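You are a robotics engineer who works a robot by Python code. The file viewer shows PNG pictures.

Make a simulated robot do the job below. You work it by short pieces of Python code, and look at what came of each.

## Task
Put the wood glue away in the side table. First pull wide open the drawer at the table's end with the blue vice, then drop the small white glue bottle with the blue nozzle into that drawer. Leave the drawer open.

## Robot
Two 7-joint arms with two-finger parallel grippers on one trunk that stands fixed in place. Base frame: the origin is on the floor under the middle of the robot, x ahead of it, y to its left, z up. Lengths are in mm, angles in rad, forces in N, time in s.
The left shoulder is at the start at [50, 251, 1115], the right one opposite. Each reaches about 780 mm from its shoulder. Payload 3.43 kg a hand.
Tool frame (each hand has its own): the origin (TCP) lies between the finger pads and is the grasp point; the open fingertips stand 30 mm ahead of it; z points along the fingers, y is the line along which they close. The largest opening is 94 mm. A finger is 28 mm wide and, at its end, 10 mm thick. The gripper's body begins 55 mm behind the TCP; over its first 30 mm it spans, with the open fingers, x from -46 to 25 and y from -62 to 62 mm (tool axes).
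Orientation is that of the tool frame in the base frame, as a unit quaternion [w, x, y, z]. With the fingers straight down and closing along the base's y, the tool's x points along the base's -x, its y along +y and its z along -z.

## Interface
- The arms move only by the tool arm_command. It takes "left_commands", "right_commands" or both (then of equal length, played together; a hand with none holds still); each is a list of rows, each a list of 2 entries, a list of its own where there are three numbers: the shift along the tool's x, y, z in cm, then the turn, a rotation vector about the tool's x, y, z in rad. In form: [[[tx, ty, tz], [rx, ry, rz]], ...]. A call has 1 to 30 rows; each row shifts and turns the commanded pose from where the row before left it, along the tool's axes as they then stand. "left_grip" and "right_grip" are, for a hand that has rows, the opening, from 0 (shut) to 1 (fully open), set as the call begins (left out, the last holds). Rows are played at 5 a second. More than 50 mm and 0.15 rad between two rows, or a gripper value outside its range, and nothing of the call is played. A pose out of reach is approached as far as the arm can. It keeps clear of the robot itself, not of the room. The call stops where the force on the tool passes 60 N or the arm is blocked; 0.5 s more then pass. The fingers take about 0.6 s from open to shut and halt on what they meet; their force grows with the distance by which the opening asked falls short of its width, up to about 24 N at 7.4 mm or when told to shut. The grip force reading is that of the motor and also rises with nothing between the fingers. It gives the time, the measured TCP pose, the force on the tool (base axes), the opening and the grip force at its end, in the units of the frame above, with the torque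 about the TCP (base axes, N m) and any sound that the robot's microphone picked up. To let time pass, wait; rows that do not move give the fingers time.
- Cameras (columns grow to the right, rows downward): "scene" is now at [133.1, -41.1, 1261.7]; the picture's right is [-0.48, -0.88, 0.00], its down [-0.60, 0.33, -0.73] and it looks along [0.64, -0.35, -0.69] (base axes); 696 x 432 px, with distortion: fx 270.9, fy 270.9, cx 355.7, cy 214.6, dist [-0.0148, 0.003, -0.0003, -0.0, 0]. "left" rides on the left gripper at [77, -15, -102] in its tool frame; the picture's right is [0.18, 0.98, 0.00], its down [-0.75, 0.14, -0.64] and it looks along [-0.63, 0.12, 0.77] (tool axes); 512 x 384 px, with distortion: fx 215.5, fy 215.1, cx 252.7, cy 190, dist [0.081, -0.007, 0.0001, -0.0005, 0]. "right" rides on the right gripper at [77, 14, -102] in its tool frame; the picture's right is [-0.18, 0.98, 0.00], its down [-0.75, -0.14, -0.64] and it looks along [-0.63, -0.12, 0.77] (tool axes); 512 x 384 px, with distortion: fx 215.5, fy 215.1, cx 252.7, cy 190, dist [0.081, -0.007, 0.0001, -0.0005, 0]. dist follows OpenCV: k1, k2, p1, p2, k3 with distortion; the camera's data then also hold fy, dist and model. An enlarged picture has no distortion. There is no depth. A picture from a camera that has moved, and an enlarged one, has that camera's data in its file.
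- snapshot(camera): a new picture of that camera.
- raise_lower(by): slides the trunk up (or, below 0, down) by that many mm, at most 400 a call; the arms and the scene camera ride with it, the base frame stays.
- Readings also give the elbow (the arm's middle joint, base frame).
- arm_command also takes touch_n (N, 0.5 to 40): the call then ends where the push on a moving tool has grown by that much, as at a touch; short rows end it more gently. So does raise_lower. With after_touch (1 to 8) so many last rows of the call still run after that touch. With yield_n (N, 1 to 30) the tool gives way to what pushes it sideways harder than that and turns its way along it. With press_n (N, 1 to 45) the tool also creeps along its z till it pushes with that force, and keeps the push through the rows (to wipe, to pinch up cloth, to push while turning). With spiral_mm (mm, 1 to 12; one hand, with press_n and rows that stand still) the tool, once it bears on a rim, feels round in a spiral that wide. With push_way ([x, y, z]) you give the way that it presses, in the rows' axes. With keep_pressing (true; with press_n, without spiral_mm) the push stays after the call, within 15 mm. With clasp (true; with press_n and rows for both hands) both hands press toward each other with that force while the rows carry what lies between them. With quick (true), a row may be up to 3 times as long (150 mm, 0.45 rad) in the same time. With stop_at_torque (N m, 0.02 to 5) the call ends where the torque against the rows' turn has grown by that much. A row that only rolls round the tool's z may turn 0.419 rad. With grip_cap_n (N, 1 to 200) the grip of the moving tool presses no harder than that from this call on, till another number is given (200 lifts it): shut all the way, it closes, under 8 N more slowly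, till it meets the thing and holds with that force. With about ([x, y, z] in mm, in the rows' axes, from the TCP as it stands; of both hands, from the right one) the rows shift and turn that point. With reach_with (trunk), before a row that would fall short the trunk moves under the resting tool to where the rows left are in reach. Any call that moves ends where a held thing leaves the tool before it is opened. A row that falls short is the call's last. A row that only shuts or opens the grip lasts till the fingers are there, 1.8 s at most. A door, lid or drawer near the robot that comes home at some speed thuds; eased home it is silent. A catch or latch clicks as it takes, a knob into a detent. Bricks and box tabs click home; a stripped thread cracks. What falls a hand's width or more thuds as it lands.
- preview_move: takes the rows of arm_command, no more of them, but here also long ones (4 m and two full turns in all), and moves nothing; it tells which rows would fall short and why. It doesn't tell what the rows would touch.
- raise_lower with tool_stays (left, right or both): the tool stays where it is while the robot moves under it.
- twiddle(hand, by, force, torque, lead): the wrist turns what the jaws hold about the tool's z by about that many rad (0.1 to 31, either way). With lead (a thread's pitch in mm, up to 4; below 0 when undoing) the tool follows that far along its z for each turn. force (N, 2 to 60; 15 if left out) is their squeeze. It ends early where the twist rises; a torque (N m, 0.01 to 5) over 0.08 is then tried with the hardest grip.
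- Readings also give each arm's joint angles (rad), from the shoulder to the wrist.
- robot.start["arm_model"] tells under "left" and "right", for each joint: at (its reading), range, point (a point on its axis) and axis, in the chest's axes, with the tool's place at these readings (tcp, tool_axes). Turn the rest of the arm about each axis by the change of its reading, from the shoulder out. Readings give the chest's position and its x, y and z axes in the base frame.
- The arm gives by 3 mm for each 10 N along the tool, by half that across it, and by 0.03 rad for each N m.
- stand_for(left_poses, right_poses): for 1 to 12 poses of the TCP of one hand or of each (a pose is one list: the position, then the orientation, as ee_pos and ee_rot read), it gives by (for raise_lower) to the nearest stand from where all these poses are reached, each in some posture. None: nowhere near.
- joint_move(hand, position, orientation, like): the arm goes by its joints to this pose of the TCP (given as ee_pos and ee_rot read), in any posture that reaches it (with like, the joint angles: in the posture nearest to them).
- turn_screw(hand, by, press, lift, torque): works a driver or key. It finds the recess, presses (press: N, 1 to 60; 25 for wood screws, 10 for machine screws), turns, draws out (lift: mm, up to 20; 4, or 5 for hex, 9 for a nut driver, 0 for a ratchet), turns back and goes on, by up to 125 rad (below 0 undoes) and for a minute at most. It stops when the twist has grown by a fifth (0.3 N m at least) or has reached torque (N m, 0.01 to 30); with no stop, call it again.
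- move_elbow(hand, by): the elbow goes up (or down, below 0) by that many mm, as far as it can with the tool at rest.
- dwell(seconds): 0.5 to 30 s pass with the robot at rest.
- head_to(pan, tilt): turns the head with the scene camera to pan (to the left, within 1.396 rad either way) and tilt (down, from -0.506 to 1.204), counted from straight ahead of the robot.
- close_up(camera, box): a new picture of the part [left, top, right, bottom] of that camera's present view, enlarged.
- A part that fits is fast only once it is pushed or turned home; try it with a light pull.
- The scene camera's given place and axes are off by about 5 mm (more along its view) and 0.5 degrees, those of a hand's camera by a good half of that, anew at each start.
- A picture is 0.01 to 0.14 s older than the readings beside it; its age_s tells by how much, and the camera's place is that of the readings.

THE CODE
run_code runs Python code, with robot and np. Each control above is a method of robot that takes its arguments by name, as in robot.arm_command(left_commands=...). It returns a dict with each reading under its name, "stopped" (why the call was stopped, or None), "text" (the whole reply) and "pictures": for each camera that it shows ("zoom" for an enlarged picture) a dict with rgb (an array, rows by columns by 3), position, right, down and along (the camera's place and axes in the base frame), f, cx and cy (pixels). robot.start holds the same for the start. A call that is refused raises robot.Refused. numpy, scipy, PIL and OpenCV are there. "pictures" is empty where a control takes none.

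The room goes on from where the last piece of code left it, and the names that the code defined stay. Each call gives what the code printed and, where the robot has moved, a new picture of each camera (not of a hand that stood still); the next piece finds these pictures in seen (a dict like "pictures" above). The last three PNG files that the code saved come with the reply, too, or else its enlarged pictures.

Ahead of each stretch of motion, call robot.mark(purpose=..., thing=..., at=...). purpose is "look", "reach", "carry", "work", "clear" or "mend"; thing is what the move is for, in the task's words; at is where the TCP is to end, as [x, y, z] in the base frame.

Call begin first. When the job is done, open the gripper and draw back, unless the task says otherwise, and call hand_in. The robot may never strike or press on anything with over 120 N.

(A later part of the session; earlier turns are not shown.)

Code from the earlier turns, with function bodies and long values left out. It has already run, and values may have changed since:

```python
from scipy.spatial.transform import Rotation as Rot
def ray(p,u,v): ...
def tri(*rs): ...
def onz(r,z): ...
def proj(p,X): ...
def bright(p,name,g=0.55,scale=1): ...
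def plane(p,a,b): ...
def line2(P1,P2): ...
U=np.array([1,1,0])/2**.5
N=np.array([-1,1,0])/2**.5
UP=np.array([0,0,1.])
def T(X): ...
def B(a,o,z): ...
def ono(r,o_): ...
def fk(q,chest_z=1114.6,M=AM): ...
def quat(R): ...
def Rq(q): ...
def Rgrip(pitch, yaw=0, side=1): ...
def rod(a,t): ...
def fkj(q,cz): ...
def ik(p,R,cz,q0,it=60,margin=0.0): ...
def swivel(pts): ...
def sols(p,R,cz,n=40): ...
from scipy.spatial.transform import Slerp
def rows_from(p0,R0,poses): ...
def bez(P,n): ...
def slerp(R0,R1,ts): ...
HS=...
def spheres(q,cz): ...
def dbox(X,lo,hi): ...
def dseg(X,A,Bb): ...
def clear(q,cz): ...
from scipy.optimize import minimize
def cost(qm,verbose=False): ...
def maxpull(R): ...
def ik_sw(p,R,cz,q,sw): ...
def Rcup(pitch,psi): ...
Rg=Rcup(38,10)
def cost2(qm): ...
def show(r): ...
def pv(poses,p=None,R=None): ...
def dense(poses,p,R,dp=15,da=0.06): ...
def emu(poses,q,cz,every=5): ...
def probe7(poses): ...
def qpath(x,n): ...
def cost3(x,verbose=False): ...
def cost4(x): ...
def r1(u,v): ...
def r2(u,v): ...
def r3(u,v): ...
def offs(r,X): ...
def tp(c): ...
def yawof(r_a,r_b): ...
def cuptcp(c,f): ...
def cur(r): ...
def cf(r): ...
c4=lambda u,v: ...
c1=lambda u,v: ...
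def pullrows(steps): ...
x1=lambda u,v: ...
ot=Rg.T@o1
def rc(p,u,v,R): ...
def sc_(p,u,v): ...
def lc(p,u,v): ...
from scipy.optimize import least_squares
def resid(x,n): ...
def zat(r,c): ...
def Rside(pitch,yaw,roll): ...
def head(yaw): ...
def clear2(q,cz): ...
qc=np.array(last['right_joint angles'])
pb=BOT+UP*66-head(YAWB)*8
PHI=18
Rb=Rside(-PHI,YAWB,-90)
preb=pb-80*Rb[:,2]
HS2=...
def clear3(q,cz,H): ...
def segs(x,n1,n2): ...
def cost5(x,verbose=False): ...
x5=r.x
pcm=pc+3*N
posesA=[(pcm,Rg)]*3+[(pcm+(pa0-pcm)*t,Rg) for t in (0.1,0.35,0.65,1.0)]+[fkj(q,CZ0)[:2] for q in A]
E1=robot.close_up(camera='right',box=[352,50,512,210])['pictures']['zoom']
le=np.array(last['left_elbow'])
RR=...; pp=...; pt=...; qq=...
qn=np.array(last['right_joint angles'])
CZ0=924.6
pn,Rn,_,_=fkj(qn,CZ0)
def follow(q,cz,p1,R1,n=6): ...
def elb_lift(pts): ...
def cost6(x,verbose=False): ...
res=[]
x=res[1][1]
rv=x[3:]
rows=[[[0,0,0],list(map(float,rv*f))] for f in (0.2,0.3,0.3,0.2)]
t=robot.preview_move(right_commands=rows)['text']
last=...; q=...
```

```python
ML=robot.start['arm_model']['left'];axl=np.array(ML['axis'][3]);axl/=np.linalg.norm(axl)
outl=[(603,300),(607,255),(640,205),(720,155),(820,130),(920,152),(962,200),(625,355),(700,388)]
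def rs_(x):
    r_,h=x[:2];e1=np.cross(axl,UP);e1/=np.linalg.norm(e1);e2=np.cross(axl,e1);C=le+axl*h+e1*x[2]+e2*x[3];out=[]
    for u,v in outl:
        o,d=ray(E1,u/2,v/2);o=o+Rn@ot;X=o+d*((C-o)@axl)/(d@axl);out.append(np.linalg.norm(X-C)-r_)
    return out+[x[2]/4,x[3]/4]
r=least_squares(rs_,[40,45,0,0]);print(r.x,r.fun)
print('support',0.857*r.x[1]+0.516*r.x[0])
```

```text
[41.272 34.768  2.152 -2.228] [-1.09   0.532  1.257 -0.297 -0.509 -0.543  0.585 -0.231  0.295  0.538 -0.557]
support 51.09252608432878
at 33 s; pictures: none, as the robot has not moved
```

```python
robot.mark(purpose='reach',thing='small white glue bottle with the blue nozzle',at=[float(v) for v in pb.round()])
last=robot.raise_lower(by=280);show(last)
qn=np.array(last['right_joint angles']);CZ1=last['chest position'][2]
pn,Rn=cur(last)
def follow_path(q,cz,poses,sub=1):
    out=[]
    for p1,R1 in poses:
        q=follow(q,cz,p1,R1,sub)[-1];out.append(q)
    return out
def pathC(x,n):
    ps=bez([pn,pn+(preb-pn)/3+x[:3]*100,preb-50*Rb[:,2]+x[3:6]*100,preb],n);ts=np.linspace(0,1,n+1)[1:]
    Rs=[Rot.from_rotvec(3*t*(1-t)**2*x[6:9]+3*t*t*(1-t)*x[9:12]).as_matrix()@R for t,R in zip(ts,slerp(Rn,Rb,ts))]
    return list(zip(ps,Rs))
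def report(poses,q,cz,H=HS,every=2):
    qs=follow_path(q,cz,poses,3)
    for i,qq in enumerate(qs):
        if i%every==every-1 or i==len(qs)-1:
            k,p,R,pts,J=clear3(qq,cz,H);print(i,T(p),T(R[:,2]*100).round(),qq.round(2),T(pts[3]).round(),{a:round(b) for a,b in k.items() if a!='lift'})
report(pathC(np.zeros(12),20),qn,CZ1)
```

```text
t 37.3 stopped None TCP [ 227.7 -240.6 1025.6] F(T) [-0.9 -0.1 -0.9] w 26.8 ff 0.1 
 q [0.281, -0.012, -1.279, 1.358, 0.859, 1.738, -1.059] elbowT [ -64.5 -260.1  920.9] chest [-0.8, -0.8, 1204.3]
1 [ 211.3 -280.3 1019.7] [ 29. -57.  77.] [ 0.24  0.15 -1.25  1.55  0.97  1.61 -1.08] [-106. -285.  917.] {'table': 304, 'front': 62, 'bottle': 288, 'left': 169, 'trunk': 39}
3 [ 191.4 -324.2 1013.7] [ 40. -61.  68.] [ 0.2   0.32 -1.2   1.73  1.11  1.49 -1.09] [-150. -314.  924.] {'table': 273, 'front': 50, 'bottle': 242, 'left': 185, 'trunk': 46}
5 [ 169.4 -370.3 1007.5] [ 50. -64.  59.] [ 0.17  0.51 -1.15  1.88  1.27  1.38 -1.08] [-195. -342.  941.] {'table': 229, 'front': 29, 'bottle': 195, 'left': 208, 'trunk': 65}
7 [ 146.9 -417.  1001.3] [ 58. -66.  48.] [ 0.15  0.7  -1.09  1.99  1.44  1.28 -1.06] [-236. -370.  969.] {'table': 186, 'front': 25, 'bottle': 150, 'left': 238, 'trunk': 95}
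9 [ 125.4 -462.6  995.2] [ 66. -66.  36.] [ 0.14  0.89 -1.02  2.06  1.62  1.18 -1.02] [-270. -396. 1007.] {'table': 147, 'front': 39, 'bottle': 109, 'left': 268, 'trunk': 124}
11 [ 106.5 -505.3  989.2] [ 72. -66.  23.] [ 0.15  1.07 -0.98  2.09  1.79  1.07 -0.96] [-296. -416. 1050.] {'table': 114, 'front': 67, 'bottle': 78, 'left': 292, 'trunk': 163}
13 [  91.7 -543.3  983.4] [ 76. -65.  10.] [ 0.18  1.22 -0.94  2.09  1.94  0.93 -0.91] [-312. -429. 1090.] {'table': 91, 'front': 98, 'bottle': 57, 'left': 316, 'trunk': 204}
15 [  82.5 -575.   977.8] [ 78. -62.  -4.] [ 0.23  1.32 -0.92  2.06  2.09  0.75 -0.9 ] [-321. -437. 1120.] {'table': 79, 'front': 126, 'bottle': 48, 'left': 336, 'trunk': 242}
17 [  80.6 -598.5  972.6] [ 79. -59. -18.] [ 0.3   1.37 -0.92  2.02  2.28  0.57 -1.  ] [-322. -441. 1137.] {'table': 72, 'front': 150, 'bottle': 43, 'left': 349, 'trunk': 272}
19 [  87.4 -612.2  967.7] [ 78. -55. -31.] [ 0.45  1.38 -0.98  1.98  2.65  0.42 -1.31] [-317. -447. 1144.] {'table': 66, 'front': 167, 'bottle': 34, 'left': 353, 'trunk': 289}
at 37 s; pictures: scene, right, left
```

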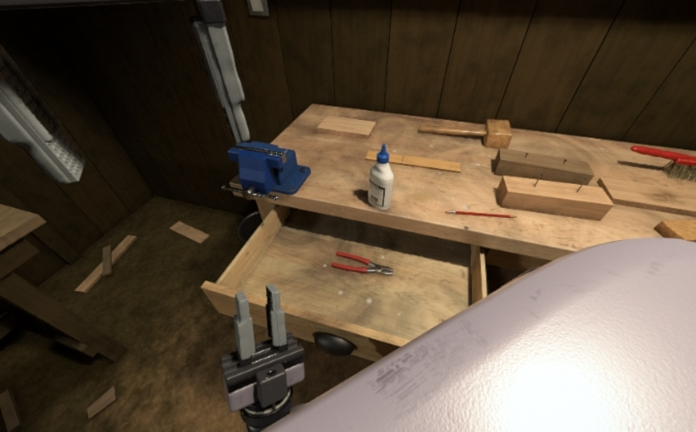

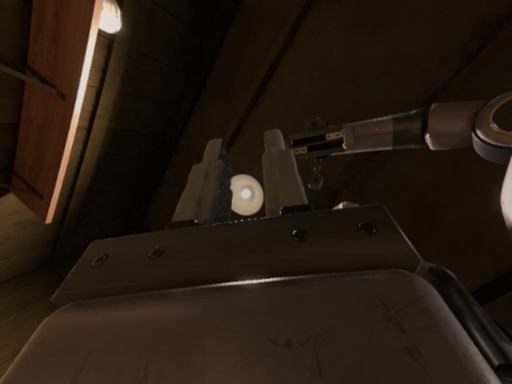

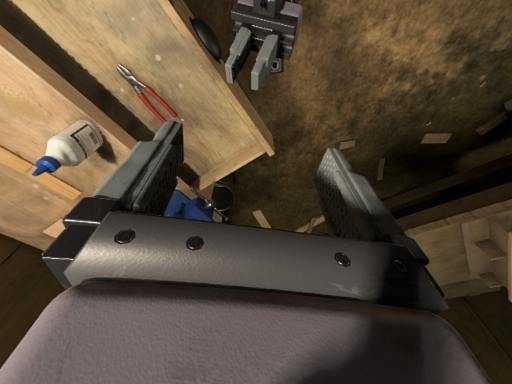

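```python
S3=dict(seen)
print('drawer corner',T(onz(ray(S3['scene'],202,287),828)))
qB,_=ik_sw(preb,Rb,CZ1,np.array([0,0.4,0.25,2.0,0.73,-0.85,-0.2]),-45);print(qB)
def cost7(x,verbose=False):
    c=0;qq=qn;pp,RR=fkj(qq,CZ1)[:2]
    for q in bez([qn,x[:7],x[7:],qB],10):
        k,p,R,pts,J=clear3(q,CZ1,HS);nv=np.linalg.svd(fkj((q+qq)/2,CZ1)[3])[2][-1]
        da=np.arccos(np.clip((np.trace(RR.T@R)-1)/2,-1,1))
        c+=(np.sum((p-pp)**2)+(120*da)**2+(50*np.linalg.norm(q-qq))**2)/30+40000*(nv@(q-qq))**2
        ax=dseg(np.zeros(2),pts[3][:2],pts[5][:2])
        c+=0.3*(max(0,33-k['bottle'])**2+max(0,45-k['table'])**2+max(0,45-k['front'])**2+max(0,50-k['left'])**2+max(0,215-ax)**2)+3000*max(0,q[3]-2.15)**2
        pp,RR,qq=p,R,q
    return c
r=minimize(cost7,x5[14:],method='SLSQP',options=dict(maxiter=60));x7=r.x;print(r.fun)
posesC=[fkj(q,CZ1)[:2] for q in bez([qn,x7[:7],x7[7:],qB],20)];posesC[-1]=(preb,Rb)
report(posesC+[(pb,Rb)],qn,CZ1)
rowsC=rows_from(pn,Rn,posesC);print(max(np.linalg.norm(r[1]) for r in rowsC),sum(np.linalg.norm(r[0]) for r in rowsC),np.linalg.norm(preb-pn))
qG=follow_path(qn,CZ1,posesC+[(pb,Rb)],3)[-1]
def pathD(yaw,a,o,n=16):
    Rp=Rside(-PHI-90,yaw,-90);pe=B(a,o,724+33.5+8+15)
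    ps=bez([pb,pb+UP*70,pe+UP*230,pe],n);ts=np.linspace(0,1,n+1)[1:]
    u=np.clip((ts-0.12)/0.7,0,1);u=u*u*(3-2*u)
    return list(zip(ps,slerp(Rb,Rp,u)))
for yaw,a,o in ((85,30,-450),(0,-10,-450),(-70,40,-450)):
    print(yaw);D=pathD(yaw,a,o);report(D,qG,CZ1,every=4)
    print(robot.preview_move(right_commands=rows_from(pn,Rn,posesC+[(pb,Rb)]+D[1::2]))['text'])
```

```text
drawer corner [ 480.8 -338.9  828. ]
[-0.145  0.647  0.13   1.981  0.723 -0.572 -0.041]
1939.5072480434505
1 [ 274.8 -278.2 1057.2] [67. -1. 74.] [ 0.53  0.42 -1.34  1.72  0.97  1.03 -1.06] [-114. -389.  965.] {'table': 213, 'front': 65, 'bottle': 287, 'left': 143, 'trunk': 124}
3 [ 266.1 -306.1 1038.5] [90. 23. 37.] [ 0.67  0.74 -1.37  1.95  1.1   0.55 -1.05] [-170. -450. 1025.] {'table': 190, 'front': 77, 'bottle': 236, 'left': 161, 'trunk': 169}
5 [ 236.3 -338.5 1012.3] [96. 27.  5.] [ 0.73  0.96 -1.35  2.08  1.22  0.24 -1.04] [-216. -468. 1069.] {'table': 195, 'front': 90, 'bottle': 190, 'left': 192, 'trunk': 190}
7 [ 209.7 -369.   993.2] [ 96.  23. -14.] [ 0.72  1.09 -1.3   2.13  1.34  0.08 -1.03] [-247. -468. 1092.] {'table': 170, 'front': 100, 'bottle': 169, 'left': 217, 'trunk': 197}
9 [ 196.4 -397.1  981.5] [ 96.  17. -22.] [ 0.63  1.14 -1.18  2.11  1.44 -0.01 -1.01] [-264. -462. 1094.] {'table': 153, 'front': 104, 'bottle': 158, 'left': 241, 'trunk': 208}
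11 [ 195.7 -424.8  975.9] [ 97.  10. -22.] [ 0.5   1.12 -1.02  2.07  1.43 -0.04 -0.9 ] [-270. -453. 1082.] {'table': 140, 'front': 106, 'bottle': 132, 'left': 262, 'trunk': 226}
13 [ 200.7 -453.9  975.5] [ 98.   2. -18.] [ 0.36  1.05 -0.83  2.    1.37 -0.06 -0.75] [-270. -440. 1058.] {'table': 129, 'front': 109, 'bottle': 106, 'left': 267, 'trunk': 237}
15 [ 199.2 -489.3  978. ] [ 98.  -9. -15.] [ 0.2   0.94 -0.57  1.96  1.25 -0.13 -0.58] [-270. -415. 1026.] {'table': 117, 'front': 118, 'bottle': 72, 'left': 276, 'trunk': 242}
17 [ 172.9 -540.1  977.5] [ 95. -27. -17.] [ 0.02  0.8  -0.25  1.94  1.05 -0.29 -0.35] [-273. -378.  993.] {'table': 87, 'front': 137, 'bottle': 23, 'left': 298, 'trunk': 238}
19 [  87.4 -612.2  967.7] [ 78. -55. -31.] [-0.14  0.64  0.14  1.98  0.73 -0.58 -0.06] [-279. -329.  966.] {'table': 66, 'front': 137, 'bottle': 34, 'left': 353, 'trunk': 233}
20 [ 149.7 -655.8  943. ] [ 78. -55. -31.] [ 0.15  0.57 -0.06  1.68  0.7  -0.53 -0.12] [-214. -366.  958.] {'table': 22, 'front': 111, 'bottle': 3, 'left': 357, 'trunk': 220}
0.400745611691734 49.78957010725153 401.44413237468217
85
3 [ 131.  -623.7  979.5] [ 75. -50. -44.] [ 0.11  0.64 -0.    1.91  0.67 -0.84 -0.01] [-235. -372.  970.] {'table': 76, 'front': 133, 'bottle': -8, 'left': 334, 'trunk': 235}
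7 [  89.9 -552.9  974.3] [ 31. -20. -93.] [ 0.45  0.83 -0.29  2.    0.89 -1.68  0.03] [-221. -441. 1028.] {'table': 68, 'front': 179, 'bottle': 46, 'left': 261, 'trunk': 266}
11 [  48.7 -482.2  912.8] [-27.   2. -96.] [ 0.58  0.73 -0.63  1.87  0.94 -2.15  0.01] [-176. -446. 1021.] {'table': 79, 'front': 83, 'bottle': 92, 'left': 236, 'trunk': 248}
15 [  30.  -450.   780.5] [-31.   3. -95.] [ 0.38  0.69 -0.78  1.72  0.74 -1.84 -0.02] [-196. -411.  988.] {'table': 97, 'front': 22, 'bottle': 129, 'left': 320, 'trunk': 213}
every row is in reach
0
3 [ 124.8 -623.7  979.5] [ 72. -55. -43.] [ 0.09  0.55  0.06  1.95  0.57 -0.89  0.1 ] [-222. -354.  954.] {'table': 72, 'front': 111, 'bottle': 2, 'left': 332, 'trunk': 216}
7 [  69.9 -552.9  974.2] [ 31. -25. -92.] [ 0.31  0.52  0.04  2.07  0.6  -1.91  0.66] [-178. -387.  965.] {'table': 66, 'front': 106, 'bottle': 80, 'left': 267, 'trunk': 214}
11 [  15.  -482.2  912.8] [  1.  27. -96.] [ 0.26  0.39  0.12  1.91  0.72 -2.34  0.98] [-161. -359.  945.] {'table': 112, 'front': 79, 'bottle': 112, 'left': 289, 'trunk': 181}
15 [ -10.  -450.   780.5] [  0.  31. -95.] [-0.01  0.36  0.08  1.76  0.61 -1.97  0.85] [-206. -300.  926.] {'table': 84, 'front': 56, 'bottle': 152, 'left': 360, 'trunk': 168}
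every row is in reach
-70
3 [ 132.6 -623.7  979.5] [ 70. -60. -39.] [ 0.1   0.43  0.09  1.95  0.46 -0.87  0.17] [-198. -334.  937.] {'table': 69, 'front': 85, 'bottle': -3, 'left': 325, 'trunk': 186}
7 [  94.9 -552.9  974.3] [ 32. -44. -84.] [ 0.31  0.01  0.2   2.13 -0.03 -1.86  0.94] [ -70. -295.  927.] {'table': 78, 'front': 67, 'bottle': 39, 'left': 236, 'trunk': 83}
11 [  57.1 -482.2  912.8] [ 28.   7. -96.] [ 0.37 -0.25  0.54  2.06 -0.13 -2.23  1.41] [ -11. -253.  939.] {'table': 84, 'front': 84, 'bottle': 103, 'left': 275, 'trunk': 40}
15 [  40.  -450.   780.5] [ 29.  11. -95.] [ 0.12 -0.35  0.64  1.89 -0.04 -1.84  1.37] [ -43. -185.  924.] {'table': 91, 'front': 27, 'bottle': 145, 'left': 295, 'trunk': -29}
right hand would fall short: row 26, 27, 28, 29 (row 26: the arm would meet the robot's body; short by 23.0 mm and 0.297 rad; another posture of the arm reaches the last pose; with reach_with the robot looks for a place from which the rows are in reach)
at 37 s; pictures: scene
```

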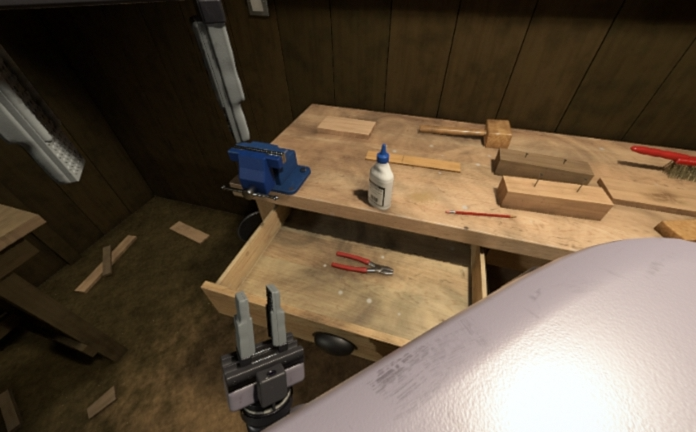

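```python
def evalC(x):
    P=pathC(x,14);qs=follow_path(qn,CZ1,P,2)
    rows=rows_from(pn,Rn,P);L=sum(np.linalg.norm(r[0]) for r in rows)*10;A=sum(np.linalg.norm(r[1]) for r in rows)
    Jl=np.linalg.norm(np.diff(np.array([qn]+qs),axis=0),axis=1).sum()
    return qs,L,A,Jl
cands=[]
for y1 in (0.3,0.6,0.9,1.2):
  for y2 in (0.2,0.5,0.8):
    for pt in (0,0.3,0.6):
      for da in (0,0.4):
        x=np.r_[U*da+UP*0.1,U*da*0.3,UP*y1+N*pt,UP*y2]
        qs,L,A,Jl=evalC(x);q=qs[-1]
        ok=q[5]<-0.3 and max(v[3] for v in qs)<2.3
        cands.append((not ok,L+100*A+40*Jl,y1,y2,pt,da,x,q,L,A,Jl,max(v[3] for v in qs)))
cands.sort(key=lambda c:c[:2])
for c in cands[:14]: print(c[0],round(c[1]),c[2:6],c[7].round(2),round(c[8]),round(c[9],2),round(c[10],2),round(c[11],2))
print(sum(not c[0] for c in cands),len(cands),[c[2:6] for c in cands if c[0]])
```

```text
True 684 (0.3, 0.2, 0, 0.4) [ 0.54  1.39 -1.08  1.98  2.62  0.43 -1.27] 406 1.49 3.22 2.05
True 684 (0.3, 0.2, 0.3, 0.4) [ 0.5   1.39 -1.03  1.98  2.63  0.43 -1.29] 406 1.47 3.26 2.1
True 689 (0.3, 0.2, 0.6, 0.4) [ 0.45  1.38 -0.98  1.98  2.65  0.42 -1.31] 406 1.48 3.36 2.16
True 690 (0.3, 0.2, 0, 0) [ 0.54  1.39 -1.08  1.98  2.62  0.43 -1.27] 409 1.49 3.32 2.07
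True 691 (0.3, 0.2, 0.3, 0) [ 0.5   1.39 -1.04  1.98  2.63  0.43 -1.28] 409 1.47 3.36 2.13
True 693 (0.6, 0.2, 0.3, 0.4) [ 0.56  1.39 -1.1   1.98  2.61  0.44 -1.26] 406 1.55 3.28 2.08
True 695 (0.6, 0.2, 0.6, 0.4) [ 0.52  1.39 -1.06  1.98  2.63  0.43 -1.28] 406 1.55 3.33 2.14
True 695 (0.3, 0.2, 0.6, 0) [ 0.46  1.38 -0.99  1.98  2.64  0.43 -1.3 ] 409 1.48 3.45 2.19
True 695 (0.6, 0.2, 0, 0.4) [ 0.6   1.4  -1.14  1.98  2.61  0.44 -1.25] 406 1.58 3.27 2.03
True 699 (0.6, 0.2, 0.3, 0) [ 0.56  1.39 -1.11  1.98  2.61  0.44 -1.26] 409 1.55 3.38 2.11
True 701 (0.6, 0.2, 0.6, 0) [ 0.53  1.39 -1.06  1.98  2.62  0.43 -1.27] 409 1.55 3.43 2.18
True 701 (0.6, 0.2, 0, 0) [ 0.6   1.4  -1.15  1.98  2.61  0.44 -1.24] 409 1.58 3.36 2.05
True 707 (0.3, 0.5, 0, 0.4) [ 0.6   1.4  -1.15  1.98  2.6   0.44 -1.24] 406 1.58 3.55 2.02
True 708 (0.3, 0.5, 0.3, 0.4) [ 0.56  1.39 -1.11  1.98  2.61  0.44 -1.26] 406 1.57 3.62 2.08
0 72 [(0.3, 0.2, 0, 0.4), (0.3, 0.2, 0.3, 0.4), (0.3, 0.2, 0.6, 0.4), (0.3, 0.2, 0, 0), (0.3, 0.2, 0.3, 0), (0.6, 0.2, 0.3, 0.4), (0.6, 0.2, 0.6, 0.4), (0.3, 0.2, 0.6, 0), (0.6, 0.2, 0, 0.4), (0.6, 0.2, 0.3, 0), (0.6, 0.2, 0.6, 0), (0.6, 0.2, 0, 0), (0.3, 0.5, 0, 0.4), (0.3, 0.5, 0.3, 0.4), (0.9, 0.2, 0.6, 0.4), (0.9, 0.2, 0.3, 0.4), (0.9, 0.2, 0, 0.4), (0.3, 0.5, 0.6, 0.4), (0.3, 0.5, 0, 0), (0.3, 0.5, 0.3, 0), (0.9, 0.2, 0.3, 0), (0.9, 0.2, 0.6, 0), (0.9, 0.2, 0, 0), (0.6, 0.5, 0.3, 0.4), (0.3, 0.5, 0.6, 0), (0.6, 0.5, 0, 0.4), (0.6, 0.5, 0.6, 0.4), (0.6, 0.5, 0.3, 0), (0.6, 0.5, 0, 0), (1.2, 0.2, 0.6, 0.4), (0.6, 0.5, 0.6, 0), (1.2, 0.2, 0.3, 0.4), (1.2, 0.2, 0, 0.4), (1.2, 0.2, 0.6, 0), (1.2, 0.2, 0.3, 0), (0.9, 0.5, 0.3, 0.4), (0.9, 0.5, 0.6, 0.4), (0.9, 0.5, 0, 0.4), (1.2, 0.2, 0, 0), (0.3, 0.8, 0, 0.4), (0.9, 0.5, 0.3, 0), (0.9, 0.5, 0, 0), (0.9, 0.5, 0.6, 0), (0.3, 0.8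, 0.3, 0.4), (0.3, 0.8, 0, 0), (0.3, 0.8, 0.3, 0), (0.3, 0.8, 0.6, 0.4), (0.6, 0.8, 0, 0.4), (0.6, 0.8, 0.3, 0.4), (1.2, 0.5, 0.3, 0.4), (0.3, 0.8, 0.6, 0), (1.2, 0.5, 0.6, 0.4), (1.2, 0.5, 0, 0.4), (0.6, 0.8, 0, 0), (0.6, 0.8, 0.3, 0), (0.6, 0.8, 0.6, 0.4), (1.2, 0.5, 0.3, 0), (1.2, 0.5, 0, 0), (1.2, 0.5, 0.6, 0), (0.6, 0.8, 0.6, 0), (0.9, 0.8, 0, 0.4), (0.9, 0.8, 0.3, 0.4), (0.9, 0.8, 0, 0), (0.9, 0.8, 0.3, 0), (0.9, 0.8, 0.6, 0.4), (0.9, 0.8, 0.6, 0), (1.2, 0.8, 0, 0.4), (1.2, 0.8, 0.3, 0.4), (1.2, 0.8, 0, 0), (1.2, 0.8, 0.3, 0), (1.2, 0.8, 0.6, 0.4), (1.2, 0.8, 0.6, 0)]
at 37 s; pictures: none, as the robot has not moved
```

```python
xC=np.r_[U*0.4+UP*0.2,U*0.12,UP*0.3,UP*0.2]
PC=pathC(xC,14)
def pathD(yaw,a,o,n=14,t0=0.12,t1=0.9):
    Rp=Rside(-PHI-90,yaw,-90);pe=B(a,o,724+33.5+8+15)
    ps=bez([pb,pb+UP*60,pe+UP*220,pe],n);ts=np.linspace(0,1,n+1)[1:]
    u=np.clip((ts-t0)/(t1-t0),0,1);u=u*u*(3-2*u)
    return list(zip(ps,slerp(Rb,Rp,u)))
qG=follow_path(qn,CZ1,PC+[(pb,Rb)],3)[-1];print(qG)
for yaw,a,o in ((85,30,-450),(85,130,-450),(55,0,-440),(0,-10,-450),(-60,30,-450)):
    print(yaw,a);D=pathD(yaw,a,o);report(D,qG,CZ1,every=3)
    print(robot.preview_move(right_commands=rows_from(pn,Rn,PC+[(pb,Rb)]+D))['text'])
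```

```text
[ 0.707  1.129 -1.142  1.681  2.783  0.346 -1.489]
85 30
2 [ 135.6 -631.5  971.4] [ 77. -52. -37.] [ 0.85  1.25 -1.28  1.86  3.04  0.42 -1.66] [-276. -470. 1136.] {'table': 61, 'front': 190, 'bottle': -8, 'left': 345, 'trunk': 302}
5 [ 102.6 -574.8  973.5] [ 56. -35. -75.] [ 1.29  1.34 -1.57  2.05  4.05  0.76 -2.55] [-284. -474. 1180.] {'table': 67, 'front': 193, 'bottle': 24, 'left': 293, 'trunk': 286}
8 [  64.9 -510.   940. ] [  6. -10. -99.] [ 1.4   1.15 -1.63  2.01  4.45  1.35 -2.83] [-231. -497. 1180.] {'table': 63, 'front': 122, 'bottle': 82, 'left': 243, 'trunk': 260}
11 [  36.6 -461.4  861.9] [-30.   2. -96.] [ 1.29  0.94 -1.77  1.87  4.5   1.51 -2.85] [-174. -504. 1147.] {'table': 92, 'front': 40, 'bottle': 114, 'left': 261, 'trunk': 226}
13 [  30.  -450.   780.5] [-31.   3. -95.] [ 1.14  0.84 -1.84  1.72  4.39  1.35 -2.85] [-155. -496. 1110.] {'table': 97, 'front': 22, 'bottle': 129, 'left': 310, 'trunk': 213}
right hand would fall short: row 20, 21, 22, 23, 24, 25, 26, 27, 28, 29 (row 20: joint 3, 5 at its end (1 is at the shoulder); short by 23.0 mm and 0.192 rad; another posture of the arm reaches the last pose; with reach_with the robot looks for a place from which the rows are in reach)
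85 130
2 [ 147.4 -631.5  971.4] [ 77. -52. -37.] [ 0.88  1.22 -1.3   1.84  3.07  0.44 -1.69] [-266. -474. 1132.] {'table': 61, 'front': 190, 'bottle': -17, 'left': 341, 'trunk': 300}
5 [ 142.  -574.8  973.5] [ 56. -35. -75.] [ 1.35  1.2  -1.61  1.97  4.03  0.8  -2.49] [-247. -491. 1176.] {'table': 67, 'front': 193, 'bottle': -6, 'left': 271, 'trunk': 288}
8 [ 135.7 -510.   940. ] [  6. -10. -99.] [ 1.47  0.91 -1.69  1.81  4.5   1.35 -2.78] [-159. -510. 1182.] {'table': 63, 'front': 122, 'bottle': 52, 'left': 212, 'trunk': 274}
11 [ 131.1 -461.4  861.9] [-30.   2. -96.] [ 1.35  0.63 -1.79  1.56  4.61  1.51 -2.87] [ -81. -499. 1146.] {'table': 92, 'front': 40, 'bottle': 90, 'left': 236, 'trunk': 259}
13 [ 130.  -450.   780.5] [-31.   3. -95.] [ 1.2   0.53 -1.85  1.38  4.54  1.38 -2.9 ] [ -61. -482. 1104.] {'table': 97, 'front': 22, 'bottle': 104, 'left': 268, 'trunk': 250}
right hand would fall short: row 20, 21, 22, 23, 24, 25, 26, 27, 28, 29 (row 20: joint 3, 5 at its end (1 is at the shoulder); short by 21.0 mm and 0.192 rad; another posture of the arm reaches the last pose; with reach_with the robot looks for a place from which the rows are in reach)
55 0
2 [ 132.  -630.4  971.4] [ 76. -53. -37.] [ 0.84  1.26 -1.26  1.88  3.04  0.44 -1.64] [-279. -469. 1136.] {'table': 64, 'front': 187, 'bottle': -5, 'left': 344, 'trunk': 300}
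5 [  90.8 -570.9  973.5] [ 54. -38. -76.] [ 1.19  1.37 -1.47  2.1   4.    0.82 -2.32] [-292. -469. 1177.] {'table': 63, 'front': 182, 'bottle': 45, 'left': 291, 'trunk': 278}
8 [  43.6 -502.9  940. ] [   7.   -5. -100.] [ 1.28  1.23 -1.5   2.05  4.48  1.37 -2.48] [-255. -487. 1172.] {'table': 74, 'front': 124, 'bottle': 110, 'left': 257, 'trunk': 231}
11 [   8.3 -452.   861.9] [-24.  17. -96.] [ 1.16  1.08 -1.62  1.91  4.58  1.48 -2.46] [-218. -494. 1140.] {'table': 97, 'front': 37, 'bottle': 135, 'left': 289, 'trunk': 204}
13 [   0.  -440.   780.5] [-25.  18. -95.] [ 1.02  0.98 -1.7   1.76  4.47  1.31 -2.48] [-201. -488. 1106.] {'table': 98, 'front': 22, 'bottle': 146, 'left': 330, 'trunk': 193}
right hand would fall short: row 19, 20, 21, 22, 23, 24, 25, 26, 27, 28, 29 (row 19: joint 3, 5 at its end (1 is at the shoulder); short by 5.0 mm and 0.035 rad; another posture of the arm reaches the last pose; with reach_with the robot looks for a place from which the rows are in reach)
0 -10
2 [ 130.9 -631.5  971.4] [ 75. -55. -36.] [ 0.81  1.26 -1.24  1.88  3.02  0.46 -1.6 ] [-279. -468. 1134.] {'table': 65, 'front': 185, 'bottle': -2, 'left': 345, 'trunk': 299}
5 [  86.9 -574.8  973.5] [ 51. -45. -74.] [ 1.06  1.35 -1.34  2.13  3.87  0.89 -1.89] [-292. -468. 1168.] {'table': 55, 'front': 172, 'bottle': 61, 'left': 285, 'trunk': 262}
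8 [  36.6 -510.   940. ] [ 16.  -4. -99.] [ 1.11  1.31 -1.33  2.06  4.48  1.29 -1.81] [-279. -475. 1166.] {'table': 93, 'front': 158, 'bottle': 108, 'left': 278, 'trunk': 222}
11 [  -1.2 -461.4  861.9] [  0.  30. -96.] [ 0.97  1.25 -1.42  1.9   4.7   1.28 -1.76] [-270. -475. 1142.] {'table': 101, 'front': 83, 'bottle': 136, 'left': 325, 'trunk': 211}
13 [ -10.  -450.   780.5] [  0.  31. -95.] [ 0.83  1.15 -1.49  1.76  4.62  1.1  -1.81] [-254. -473. 1111.] {'table': 84, 'front': 56, 'bottle': 152, 'left': 352, 'trunk': 200}
right hand would fall short: row 19, 20, 21, 22, 23, 24, 25, 26, 27, 28, 29 (row 19: joint 3, 5 at its end (1 is at the shoulder); short by 6.0 mm and 0.035 rad; another posture of the arm reaches the last pose; with reach_with the robot looks for a place from which the rows are in reach)
-60 30
2 [ 135.6 -631.5  971.4] [ 75. -57. -35.] [ 0.78  1.23 -1.21  1.88  2.99  0.49 -1.55] [-275. -469. 1127.] {'table': 65, 'front': 181, 'bottle': -6, 'left': 343, 'trunk': 295}
5 [ 102.6 -574.8  973.5] [ 48. -58. -66.] [ 0.87  1.25 -1.18  2.15  3.59  1.05 -1.37] [-274. -472. 1139.] {'table': 50, 'front': 160, 'bottle': 41, 'left': 266, 'trunk': 251}
8 [  64.9 -510.   940. ] [ 26. -19. -95.] [ 0.86  1.24 -1.07  2.14  4.21  1.29 -0.87] [-272. -473. 1137.] {'table': 87, 'front': 135, 'bottle': 81, 'left': 251, 'trunk': 253}
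11 [  36.6 -461.4  861.9] [ 26.  14. -95.] [ 0.66  1.27 -1.11  2.03  4.47  1.05 -0.64] [-289. -461. 1126.] {'table': 89, 'front': 44, 'bottle': 129, 'left': 309, 'trunk': 225}
13 [  30.  -450.   780.5] [ 27.  16. -95.] [ 0.54  1.16 -1.19  1.87  4.36  0.88 -0.67] [-277. -454. 1092.] {'table': 88, 'front': 31, 'bottle': 144, 'left': 364, 'trunk': 212}
right hand would fall short: row 20, 21, 22, 23, 24, 25, 26, 27, 28, 29 (row 20: joint 3, 5 at its end (1 is at the shoulder); short by 23.0 mm and 0.262 rad; another posture of the arm reaches the last pose; with reach_with the robot looks for a place from which the rows are in reach)
at 37 s; pictures: scene
```

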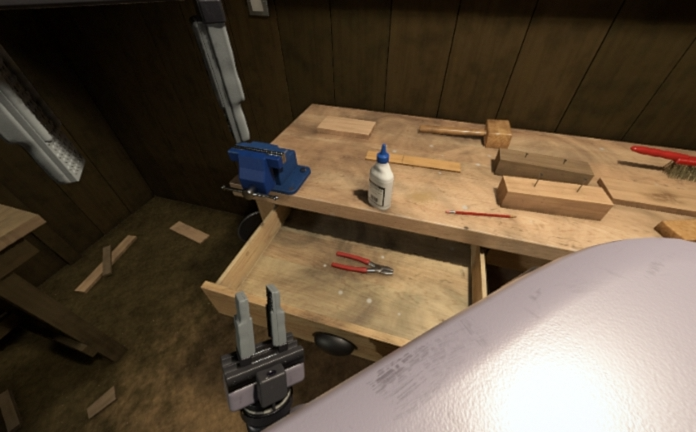

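```python
def resample(poses,p,R,n,w=130):
    P=[(p,R)]+poses;s=[0]
    for (a,A),(b,Bb) in zip(P[:-1],P[1:]): s.append(s[-1]+np.hypot(np.linalg.norm(b-a),w*Rot.from_matrix(A.T@Bb).magnitude())+1e-9)
    s=np.array(s)/s[-1];v=np.minimum(1,np.minimum(np.arange(1,n+1),np.arange(n,0,-1))/2.5);ts=np.cumsum(v)/v.sum()
    ps=np.array([q[0] for q in P]);SL=Slerp(s,Rot.from_matrix([q[1] for q in P]))
    return [(np.array([np.interp(t,s,ps[:,i]) for i in range(3)]),SL(min(t,1)).as_matrix()) for t in ts]
def cost8(x,qB):
    c=0;qq=qn;pp,RR=fkj(qq,CZ1)[:2]
    for i,q in enumerate(bez([qn,x[:7],x[7:],qB],12)):
        if i%2==0 and i>1:
            k,p,R,pts,J=clear3(q,CZ1,HS)
            c+=0.6*(max(0,36-k['bottle'])**2+max(0,45-k['table'])**2+max(0,45-k['front'])**2)
        else: p,R,pts,J=fkj(q,CZ1)
        nv=np.linalg.svd(fkj((q+qq)/2,CZ1)[3])[2][-1]
        da=np.arccos(np.clip((np.trace(RR.T@R)-1)/2,-1,1))
        c+=(2*np.sum((p-pp)**2)+(140*da)**2+(40*np.linalg.norm(q-qq))**2)/30+20000*(nv@(q-qq))**2+3000*max(0,q[3]-2.2)**2
        pp,RR,qq=p,R,q
    return c
out={}
for sw in (-60,-75):
    qB_,_=ik_sw(preb,Rb,CZ1,qB,sw)
    r=minimize(cost8,x7,args=(qB_,),method='SLSQP',options=dict(maxiter=45))
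    P=[fkj(q,CZ1)[:2] for q in bez([qn,r.x[:7],r.x[7:],qB_],40)];P[-1]=(preb,Rb);P=resample(P,pn,Rn,20);out[sw]=(r.x,qB_,P)
    rows=rows_from(pn,Rn,P);print(sw,r.fun,'L',sum(np.linalg.norm(v[0]) for v in rows),'A',sum(np.linalg.norm(v[1]) for v in rows),max(np.linalg.norm(v[1]) for v in rows))
    report(P+[(pb,Rb)],qn,CZ1)
    print(robot.preview_move(right_commands=rows_from(pn,Rn,P+[(pb,Rb)]+pathD(85,30,-450)[1::2]))['text'])
```

```text
-60 2568.8733807442545 L 50.29203017213592 A 2.7632845970331883 0.23350832758202966
1 [ 247.1 -267.4 1030.6] [ 35. -48.  81.] [ 0.31  0.1  -1.26  1.47  0.95  1.53 -1.09] [ -81. -290.  923.] {'table': 300, 'front': 65, 'bottle': 305, 'left': 166, 'trunk': 47}
3 [ 271.4 -308.5 1032.4] [ 66. -32.  68.] [ 0.39  0.35 -1.25  1.7   1.14  1.12 -1.13] [-121. -353.  942.] {'table': 242, 'front': 52, 'bottle': 272, 'left': 186, 'trunk': 92}
5 [ 262.3 -334.3 1020.5] [92. -7. 39.] [ 0.48  0.68 -1.24  1.95  1.38  0.67 -1.11] [-181. -418.  991.] {'table': 198, 'front': 47, 'bottle': 232, 'left': 209, 'trunk': 138}
7 [ 220.7 -350.2 1000.9] [99. 10.  8.] [ 0.54  0.97 -1.25  2.12  1.56  0.36 -0.99] [-237. -450. 1050.] {'table': 207, 'front': 52, 'bottle': 200, 'left': 221, 'trunk': 164}
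9 [ 172.  -374.   983.9] [ 98.  15. -16.] [ 0.57  1.2  -1.24  2.21  1.66  0.16 -0.79] [-282. -456. 1103.] {'table': 204, 'front': 64, 'bottle': 176, 'left': 239, 'trunk': 174}
11 [ 130.8 -413.6  972.8] [ 94.  10. -32.] [ 0.55  1.38 -1.18  2.23  1.65  0.05 -0.49] [-314. -449. 1144.] {'table': 164, 'front': 82, 'bottle': 147, 'left': 260, 'trunk': 189}
13 [ 127.6 -473.3  974.4] [ 94.  -2. -35.] [ 0.73  1.41 -1.29  2.14  1.85  0.04 -0.46] [-314. -453. 1158.] {'table': 113, 'front': 108, 'bottle': 92, 'left': 276, 'trunk': 231}
15 [ 142.1 -532.7  981.6] [ 93. -21. -30.] [ 1.05  1.36 -1.6   2.03  2.24  0.22 -0.83] [-294. -466. 1162.] {'table': 83, 'front': 135, 'bottle': 29, 'left': 292, 'trunk': 275}
17 [ 114.  -586.6  975.3] [ 85. -43. -30.] [ 1.1   1.38 -1.68  1.99  2.43  0.4  -1.01] [-299. -464. 1168.] {'table': 71, 'front': 158, 'bottle': 5, 'left': 329, 'trunk': 286}
19 [  87.4 -612.2  967.7] [ 78. -55. -31.] [ 1.11  1.41 -1.71  1.98  2.51  0.49 -1.08] [-306. -460. 1171.] {'table': 66, 'front': 167, 'bottle': 34, 'left': 353, 'trunk': 291}
20 [ 149.7 -655.8  943. ] [ 78. -55. -31.] [ 1.12  1.16 -1.68  1.68  2.54  0.43 -1.06] [-242. -487. 1142.] {'table': 22, 'front': 197, 'bottle': 3, 'left': 343, 'trunk': 313}
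right hand would fall short: row 24, 25, 26, 27, 28 (row 24: joint 3, 5 at its end (1 is at the shoulder); short by 48.0 mm and 0.384 rad; another posture of the arm reaches the last pose; with reach_with the robot looks for a place from which the rows are in reach)
-75 3000.3359456375356 L 48.588617333093936 A 3.1926803258270398 0.2429920637419488
1 [ 246.1 -269.4 1024.5] [ 32. -53.  78.] [ 0.29  0.07 -1.24  1.45  0.95  1.55 -1.15] [ -79. -278.  920.] {'table': 312, 'front': 68, 'bottle': 305, 'left': 173, 'trunk': 37}
3 [ 272.4 -317.3 1018.4] [ 59. -47.  65.] [ 0.31  0.24 -1.18  1.62  1.15  1.2  -1.31] [-112. -319.  927.] {'table': 272, 'front': 39, 'bottle': 265, 'left': 204, 'trunk': 73}
5 [ 280.3 -354.7 1011.6] [ 87. -25.  42.] [ 0.38  0.53 -1.13  1.85  1.41  0.74 -1.41] [-162. -384.  961.] {'table': 217, 'front': 37, 'bottle': 230, 'left': 214, 'trunk': 129}
7 [ 247.  -368.4 1002. ] [99.  5. 11.] [ 0.5   0.87 -1.14  2.03  1.6   0.31 -1.29] [-220. -440. 1027.] {'table': 198, 'front': 63, 'bottle': 191, 'left': 219, 'trunk': 178}
9 [ 199.8 -389.4  986. ] [ 97.  17. -17.] [ 0.54  1.1  -1.09  2.12  1.69  0.01 -1.06] [-265. -455. 1080.] {'table': 176, 'front': 84, 'bottle': 159, 'left': 240, 'trunk': 203}
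11 [ 158.  -427.   971.3] [ 91.  14. -38.] [ 1.19  1.3  -1.76  2.15  1.97  0.01 -0.95] [-277. -476. 1164.] {'table': 159, 'front': 106, 'bottle': 128, 'left': 259, 'trunk': 213}
13 [ 124.8 -475.5  963.2] [ 86.   2. -52.] [ 1.95  1.29 -2.56  2.13  2.3   0.06 -0.94] [-277. -478. 1223.] {'table': 108, 'front': 126, 'bottle': 89, 'left': 281, 'trunk': 242}
15 [ 102.4 -531.1  963.5] [ 81. -16. -56.] [ 2.24  1.23 -2.88  2.08  2.52  0.16 -0.88] [-274. -476. 1253.] {'table': 64, 'front': 149, 'bottle': 46, 'left': 306, 'trunk': 273}
17 [ 101.2 -588.8  971.1] [ 81. -38. -45.] [ 2.08  1.27 -2.73  2.    2.52  0.36 -0.78] [-275. -478. 1236.] {'table': 60, 'front': 166, 'bottle': 18, 'left': 331, 'trunk': 298}
19 [  87.4 -612.2  967.7] [ 78. -55. -31.] [ 1.92  1.27 -2.65  1.98  2.38  0.64 -0.75] [-272. -481. 1221.] {'table': 66, 'front': 167, 'bottle': 34, 'left': 347, 'trunk': 293}
20 [ 149.7 -655.8  943. ] [ 78. -55. -31.] [ 1.72  0.98 -2.53  1.68  2.39  0.65 -0.54] [-188. -508. 1215.] {'table': 22, 'front': 197, 'bottle': 3, 'left': 311, 'trunk': 318}
right hand would fall short: row 15, 16, 17, 24, 25, 26, 27, 28 (row 15: joint 3, 5 at its end (1 is at the shoulder); short by 20.0 mm and 0.087 rad; another posture of the arm reaches the last pose; with reach_with the robot looks for a place from which the rows are in reach)
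at 37 s; pictures: scene
```

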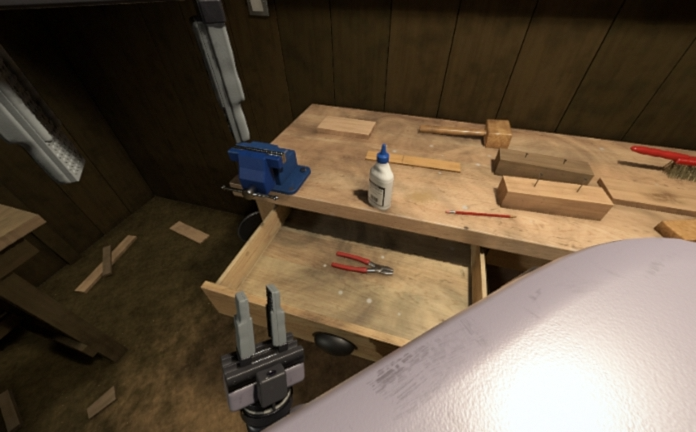

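```python
for back,sw in ((80,-45),(80,-60),(110,-45),(110,-60),(110,-75)):
    pre2=pb-back*Rb[:,2]
    qB_,_=ik_sw(pre2,Rb,CZ1,qB,sw)
    qs=[qn+(qB_-qn)*t for t in np.linspace(0,1,21)[1:]]
    P=[fkj(q,CZ1)[:2] for q in qs];P[-1]=(pre2,Rb)
    ks=[clear3(q,CZ1,HS)[0] for q in qs]
    rows=rows_from(pn,Rn,P);print(back,sw,qB_,'L',sum(np.linalg.norm(v[0]) for v in rows),'A',sum(np.linalg.norm(v[1]) for v in rows),max(np.linalg.norm(v[1]) for v in rows),{k:round(min(c[k] for c in ks)) for k in ks[0]})
    report(P+[(pb,Rb)],qn,CZ1,every=4)
    print(robot.preview_move(right_commands=rows_from(pn,Rn,P+[(pb,Rb)]+pathD(85,30,-450)[1::2]))['text'][:150])
```

```text
80 -45 [-0.145  0.647  0.13   1.981  0.723 -0.572 -0.041] L 46.04436925636562 A 1.5647620647606 0.08917276934536858 {'table': 62, 'front': 13, 'lift': 13, 'bottle': -12, 'left': 164, 'trunk': 27}
3 [ 259.  -317.1 1017.6] [ 44. -47.  76.] [ 0.36  0.2  -1.23  1.48  1.06  1.43 -0.97] [ -92. -320.  930.] {'table': 271, 'front': 44, 'bottle': 258, 'left': 187, 'trunk': 81}
7 [ 262.3 -401.7  996.8] [ 68. -43.  59.] [ 0.42  0.46 -1.18  1.61  1.28  1.13 -0.87] [-140. -378.  956.] {'table': 195, 'front': 13, 'bottle': 180, 'left': 237, 'trunk': 135}
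11 [ 233.1 -484.4  974.5] [ 84. -43.  33.] [ 0.44  0.75 -1.12  1.73  1.53  0.83 -0.82] [-201. -422. 1000.] {'table': 117, 'front': 56, 'bottle': 93, 'left': 279, 'trunk': 194}
15 [ 172.8 -557.1  961.4] [ 88. -47.   1.] [ 0.46  1.06 -1.06  1.86  1.93  0.57 -0.9 ] [-263. -447. 1064.] {'table': 67, 'front': 117, 'bottle': 4, 'left': 318, 'trunk': 247}
19 [  87.4 -612.2  967.7] [ 78. -55. -31.] [ 0.6   1.4  -1.15  1.98  2.6   0.44 -1.24] [-314. -451. 1151.] {'table': 66, 'front': 167, 'bottle': 34, 'left': 353, 'trunk': 290}
20 [ 149.7 -655.8  943. ] [ 78. -55. -31.] [ 0.75  1.14 -1.19  1.68  2.75  0.35 -1.44] [-255. -470. 1105.] {'table': 22, 'front': 197, 'bottle': 3, 'left': 353, 'trunk': 307}
right hand would fall short: row 24, 25, 26, 27, 28 (row 24: joint 3, 5 at its end (1 is at the shoulder); short by 48.0 mm and 0.384 rad; another pos
80 -60 [-0.163  0.864 -0.008  1.981  0.535 -0.438  0.333] L 44.44251701824178 A 1.6964783519449371 0.0929851616493518 {'table': 53, 'front': -1, 'lift': -1, 'bottle': -3, 'left': 166, 'trunk': 27}
3 [ 248.2 -311.1 1010.3] [ 45. -42.  79.] [ 0.37  0.24 -1.27  1.48  1.02  1.45 -0.9 ] [-101. -328.  932.] {'table': 264, 'front': 41, 'bottle': 261, 'left': 190, 'trunk': 82}
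7 [ 246.5 -388.2  984.8] [ 71. -34.  62.] [ 0.43  0.52 -1.26  1.61  1.2   1.17 -0.74] [-153. -389.  964.] {'table': 197, 'front': -1, 'bottle': 188, 'left': 238, 'trunk': 140}
11 [ 217.9 -467.4  959.9] [ 89. -32.  33.] [ 0.48  0.82 -1.24  1.73  1.41  0.86 -0.63] [-213. -433. 1015.] {'table': 118, 'front': 44, 'bottle': 102, 'left': 292, 'trunk': 197}
15 [ 162.7 -544.5  949.4] [ 92. -39.  -1.] [ 0.51  1.12 -1.18  1.86  1.79  0.56 -0.71] [-270. -452. 1080.] {'table': 58, 'front': 107, 'bottle': 15, 'left': 326, 'trunk': 251}
19 [  87.4 -612.2  967.7] [ 78. -55. -31.] [ 0.69  1.4  -1.25  1.98  2.58  0.45 -1.21] [-313. -453. 1155.] {'table': 66, 'front': 167, 'bottle': 34, 'left': 353, 'trunk': 290}
20 [ 149.7 -655.8  943. ] [ 78. -55. -31.] [ 0.81  1.14 -1.28  1.68  2.71  0.36 -1.36] [-254. -474. 1112.] {'table': 22, 'front': 197, 'bottle': 3, 'left': 352, 'trunk': 308}
right hand would fall short: row 24, 25, 26, 27, 28 (row 24: joint 3, 5 at its end (1 is at the shoulder); short by 48.0 mm and 0.384 rad; another pos
110 -45 [-0.254  0.623  0.24   2.079  0.777 -0.607 -0.091] L 45.612225500043145 A 1.5193290770825172 0.08783181780920257 {'table': 70, 'front': 16, 'lift': 16, 'bottle': 6, 'left': 164, 'trunk': 25}
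3 [ 255.1 -321.6 1017.6] [ 43. -50.  75.] [ 0.35  0.2  -1.22  1.5   1.08  1.43 -0.98] [ -96. -318.  929.] {'table': 273, 'front': 45, 'bottle': 253, 'left': 186, 'trunk': 79}
7 [ 251.1 -409.   997.7] [ 66. -48.  58.] [ 0.38  0.47 -1.15  1.65  1.31  1.14 -0.9 ] [-149. -376.  954.] {'table': 191, 'front': 16, 'bottle': 168, 'left': 236, 'trunk': 131}
11 [ 214.3 -489.2  978.1] [ 82. -48.  33.] [ 0.39  0.79 -1.09  1.79  1.58  0.87 -0.85] [-216. -420. 1002.] {'table': 116, 'front': 59, 'bottle': 81, 'left': 278, 'trunk': 189}
15 [ 149.2 -553.4  968.6] [ 87. -49.   1.] [ 0.39  1.13 -1.03  1.93  1.95  0.63 -0.89] [-282. -444. 1077.] {'table': 74, 'front': 114, 'bottle': 8, 'left': 316, 'trunk': 243}
19 [  64.  -595.8  977. ] [ 78. -55. -31.] [ 0.47  1.5  -1.06  2.08  2.52  0.47 -1.14] [-332. -441. 1174.] {'table': 75, 'front': 158, 'bottle': 58, 'left': 347, 'trunk': 279}
20 [ 149.7 -655.8  943. ] [ 78. -54. -31.] [ 0.68  1.12 -1.11  1.68  2.8   0.34 -1.52] [-257. -467. 1098.] {'table': 22, 'front': 197, 'bottle': 3, 'left': 355, 'trunk': 305}
right hand would fall short: row 23, 24, 25, 26, 27, 28 (row 23: joint 3, 5 at its end (1 is at the shoulder); short by 3.0 mm and 0.017 rad; another 
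110 -60 [-0.31   0.841  0.138  2.079  0.604 -0.459  0.257] L 43.70918568140875 A 1.6082948209005818 0.08785515987612594 {'table': 61, 'front': 0, 'lift': 0, 'bottle': 18, 'left': 166, 'trunk': 26}
3 [ 242.7 -317.7 1008.7] [ 44. -46.  77.] [ 0.34  0.24 -1.25  1.5   1.05  1.46 -0.92] [-106. -325.  930.] {'table': 266, 'front': 38, 'bottle': 253, 'left': 191, 'trunk': 78}
7 [ 232.  -399.1  983.8] [ 69. -41.  60.] [ 0.39  0.54 -1.23  1.65  1.24  1.19 -0.78] [-165. -385.  962.] {'table': 189, 'front': 0, 'bottle': 172, 'left': 241, 'trunk': 135}
11 [ 194.9 -476.1  962.7] [ 86. -39.  33.] [ 0.41  0.87 -1.19  1.79  1.47  0.9  -0.68] [-231. -428. 1018.] {'table': 114, 'front': 46, 'bottle': 88, 'left': 294, 'trunk': 191}
15 [ 135.9 -543.4  956.9] [ 90. -44.  -0.] [ 0.44  1.19 -1.15  1.93  1.81  0.63 -0.72] [-290. -447. 1093.] {'table': 65, 'front': 104, 'bottle': 21, 'left': 326, 'trunk': 244}
19 [  64.  -595.8  977. ] [ 78. -55. -31.] [ 0.56  1.5  -1.15  2.08  2.51  0.47 -1.13] [-332. -442. 1175.] {'table': 75, 'front': 158, 'bottle': 58, 'left': 347, 'trunk': 279}
20 [ 149.7 -655.8  943. ] [ 78. -54. -31.] [ 0.74  1.13 -1.18  1.68  2.76  0.35 -1.45] [-256. -470. 1104.] {'table': 22, 'front': 197, 'bottle': 3, 'left': 354, 'trunk': 307}
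right hand would fall short: row 24, 25, 26, 27, 28 (row 24: joint 3, 5 at its end (1 is at the shoulder); short by 47.0 mm and 0.384 rad; another pos
110 -75 [-0.341  1.063  0.025  2.079  0.243 -0.361  0.788] L 43.04206757522042 A 1.8564905978695894 0.09757145661880247 {'table': 49, 'front': -14, 'lift': -14, 'bottle': 31, 'left': 167, 'trunk': 26}
3 [ 231.6 -307.  1003.9] [ 46. -38.  80.] [ 0.36  0.29 -1.31  1.5   0.99  1.49 -0.84] [-113. -336.  934.] {'table': 257, 'front': 38, 'bottle': 261, 'left': 193, 'trunk': 80}
7 [ 217.  -376.6  973.3] [ 74. -26.  62.] [ 0.42  0.62 -1.34  1.65  1.13  1.21 -0.62] [-176. -400.  975.] {'table': 200, 'front': -13, 'bottle': 191, 'left': 242, 'trunk': 136}
11 [ 180.8 -449.8  945.5] [ 93. -23.  30.] [ 0.49  0.95 -1.35  1.79  1.31  0.9  -0.46] [-240. -441. 1039.] {'table': 123, 'front': 27, 'bottle': 113, 'left': 300, 'trunk': 193}
15 [ 125.2 -526.1  939.9] [ 94. -33.  -7.] [ 0.54  1.26 -1.3   1.93  1.66  0.58 -0.52] [-295. -452. 1112.] {'table': 57, 'front': 91, 'bottle': 38, 'left': 336, 'trunk': 247}
19 [  64.  -595.8  977. ] [ 78. -55. -31.] [ 0.68  1.5  -1.28  2.08  2.5   0.48 -1.11] [-331. -443. 1177.] {'table': 75, 'front': 158, 'bottle': 58, 'left': 347, 'trunk': 279}
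20 [ 149.7 -655.8  943. ] [ 78. -54. -31.] [ 0.82  1.15 -1.29  1.68  2.7   0.37 -1.36] [-253. -474. 1112.] {'table': 22, 'front': 197, 'bottle': 3, 'left': 352, 'trunk': 308}
right hand would fall short: row 23, 24, 25, 26, 27, 28 (row 23: joint 3, 5 at its end (1 is at the shoulder); short by 3.0 mm and 0.017 rad; another
at 37 s; pictures: scene
```

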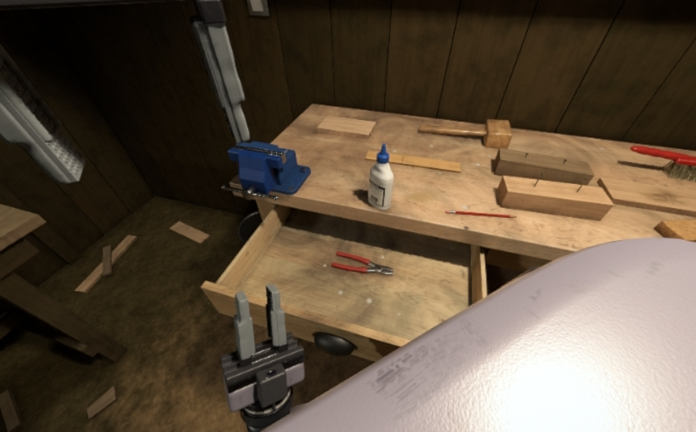

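```python
def sm(t,a,b): u=np.clip((t-a)/(b-a),0,1);return u*u*(3-2*u)
def pathD2(Y1,Y2,a,o,n=15,ty=0.45,tp=0.3,start=None,zend=780):
    st=pb if start is None else start
    pe=B(a,o,zend);ps=bez([st,st+UP*60,pe+UP*220,pe],n);ts=np.linspace(0,1,n+1)[1:]
    return [(p,Rside(-PHI-90*sm(t,tp,0.95),55+(Y1-55)*sm(t,0.04,ty)+(Y2-Y1)*sm(t,ty,0.95),-90)) for p,t in zip(ps,ts)]
for Y1,Y2,a,o,ty,tp in ((90,90,130,-450,0.4,0.35),(100,90,130,-450,0.4,0.35),(110,90,130,-450,0.4,0.35),(100,95,130,-450,0.3,0.25),(100,95,130,-450,0.3,0.35),(120,95,130,-450,0.4,0.35)):
    D=pathD2(Y1,Y2,a,o,ty=ty,tp=tp);print(Y1,Y2,a,ty,tp)
    qs=follow_path(qG,CZ1,D,3);print('   ',[q[4:6].round(2).tolist() for q in qs[::2]])
    print('   ',robot.preview_move(right_commands=rows_from(pn,Rn,PC+[(pb,Rb)]+D))['text'][:170])
```

```text
90 90 130 0.4 0.35
    [[2.83, 0.35], [2.81, 0.04], [2.78, -0.34], [2.41, -0.28], [1.48, -0.57], [1.47, -1.04], [1.57, -1.28], [1.55, -1.22]]
    every row is in reach
100 90 130 0.4 0.35
    [[2.83, 0.35], [2.78, -0.08], [2.75, -0.58], [2.48, -0.53], [1.62, -0.68], [1.39, -1.18], [1.43, -1.43], [1.39, -1.36]]
    every row is in reach
110 90 130 0.4 0.35
    [[2.83, 0.34], [2.77, -0.2], [2.7, -0.83], [2.51, -0.77], [1.75, -0.76], [1.38, -1.21], [1.4, -1.46], [1.35, -1.39]]
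    every row is in reach
100 95 130 0.3 0.25
    [[2.82, 0.33], [2.74, -0.4], [2.63, -0.68], [2.08, -0.6], [1.54, -0.93], [1.41, -1.3], [1.41, -1.46], [1.35, -1.37]]
    every row is in reach
100 95 130 0.3 0.35
    [[2.82, 0.33], [2.74, -0.4], [2.72, -0.69], [2.47, -0.52], [1.63, -0.7], [1.39, -1.19], [1.4, -1.44], [1.35, -1.37]]
    every row is in reach
120 95 130 0.4 0.35
    [[2.83, 0.34], [2.75, -0.31], [2.66, -1.07], [2.5, -1.01], [1.87, -0.86], [1.4, -1.22], [1.36, -1.48], [1.31, -1.41]]
    every row is in reach
at 37 s; pictures: scene
```

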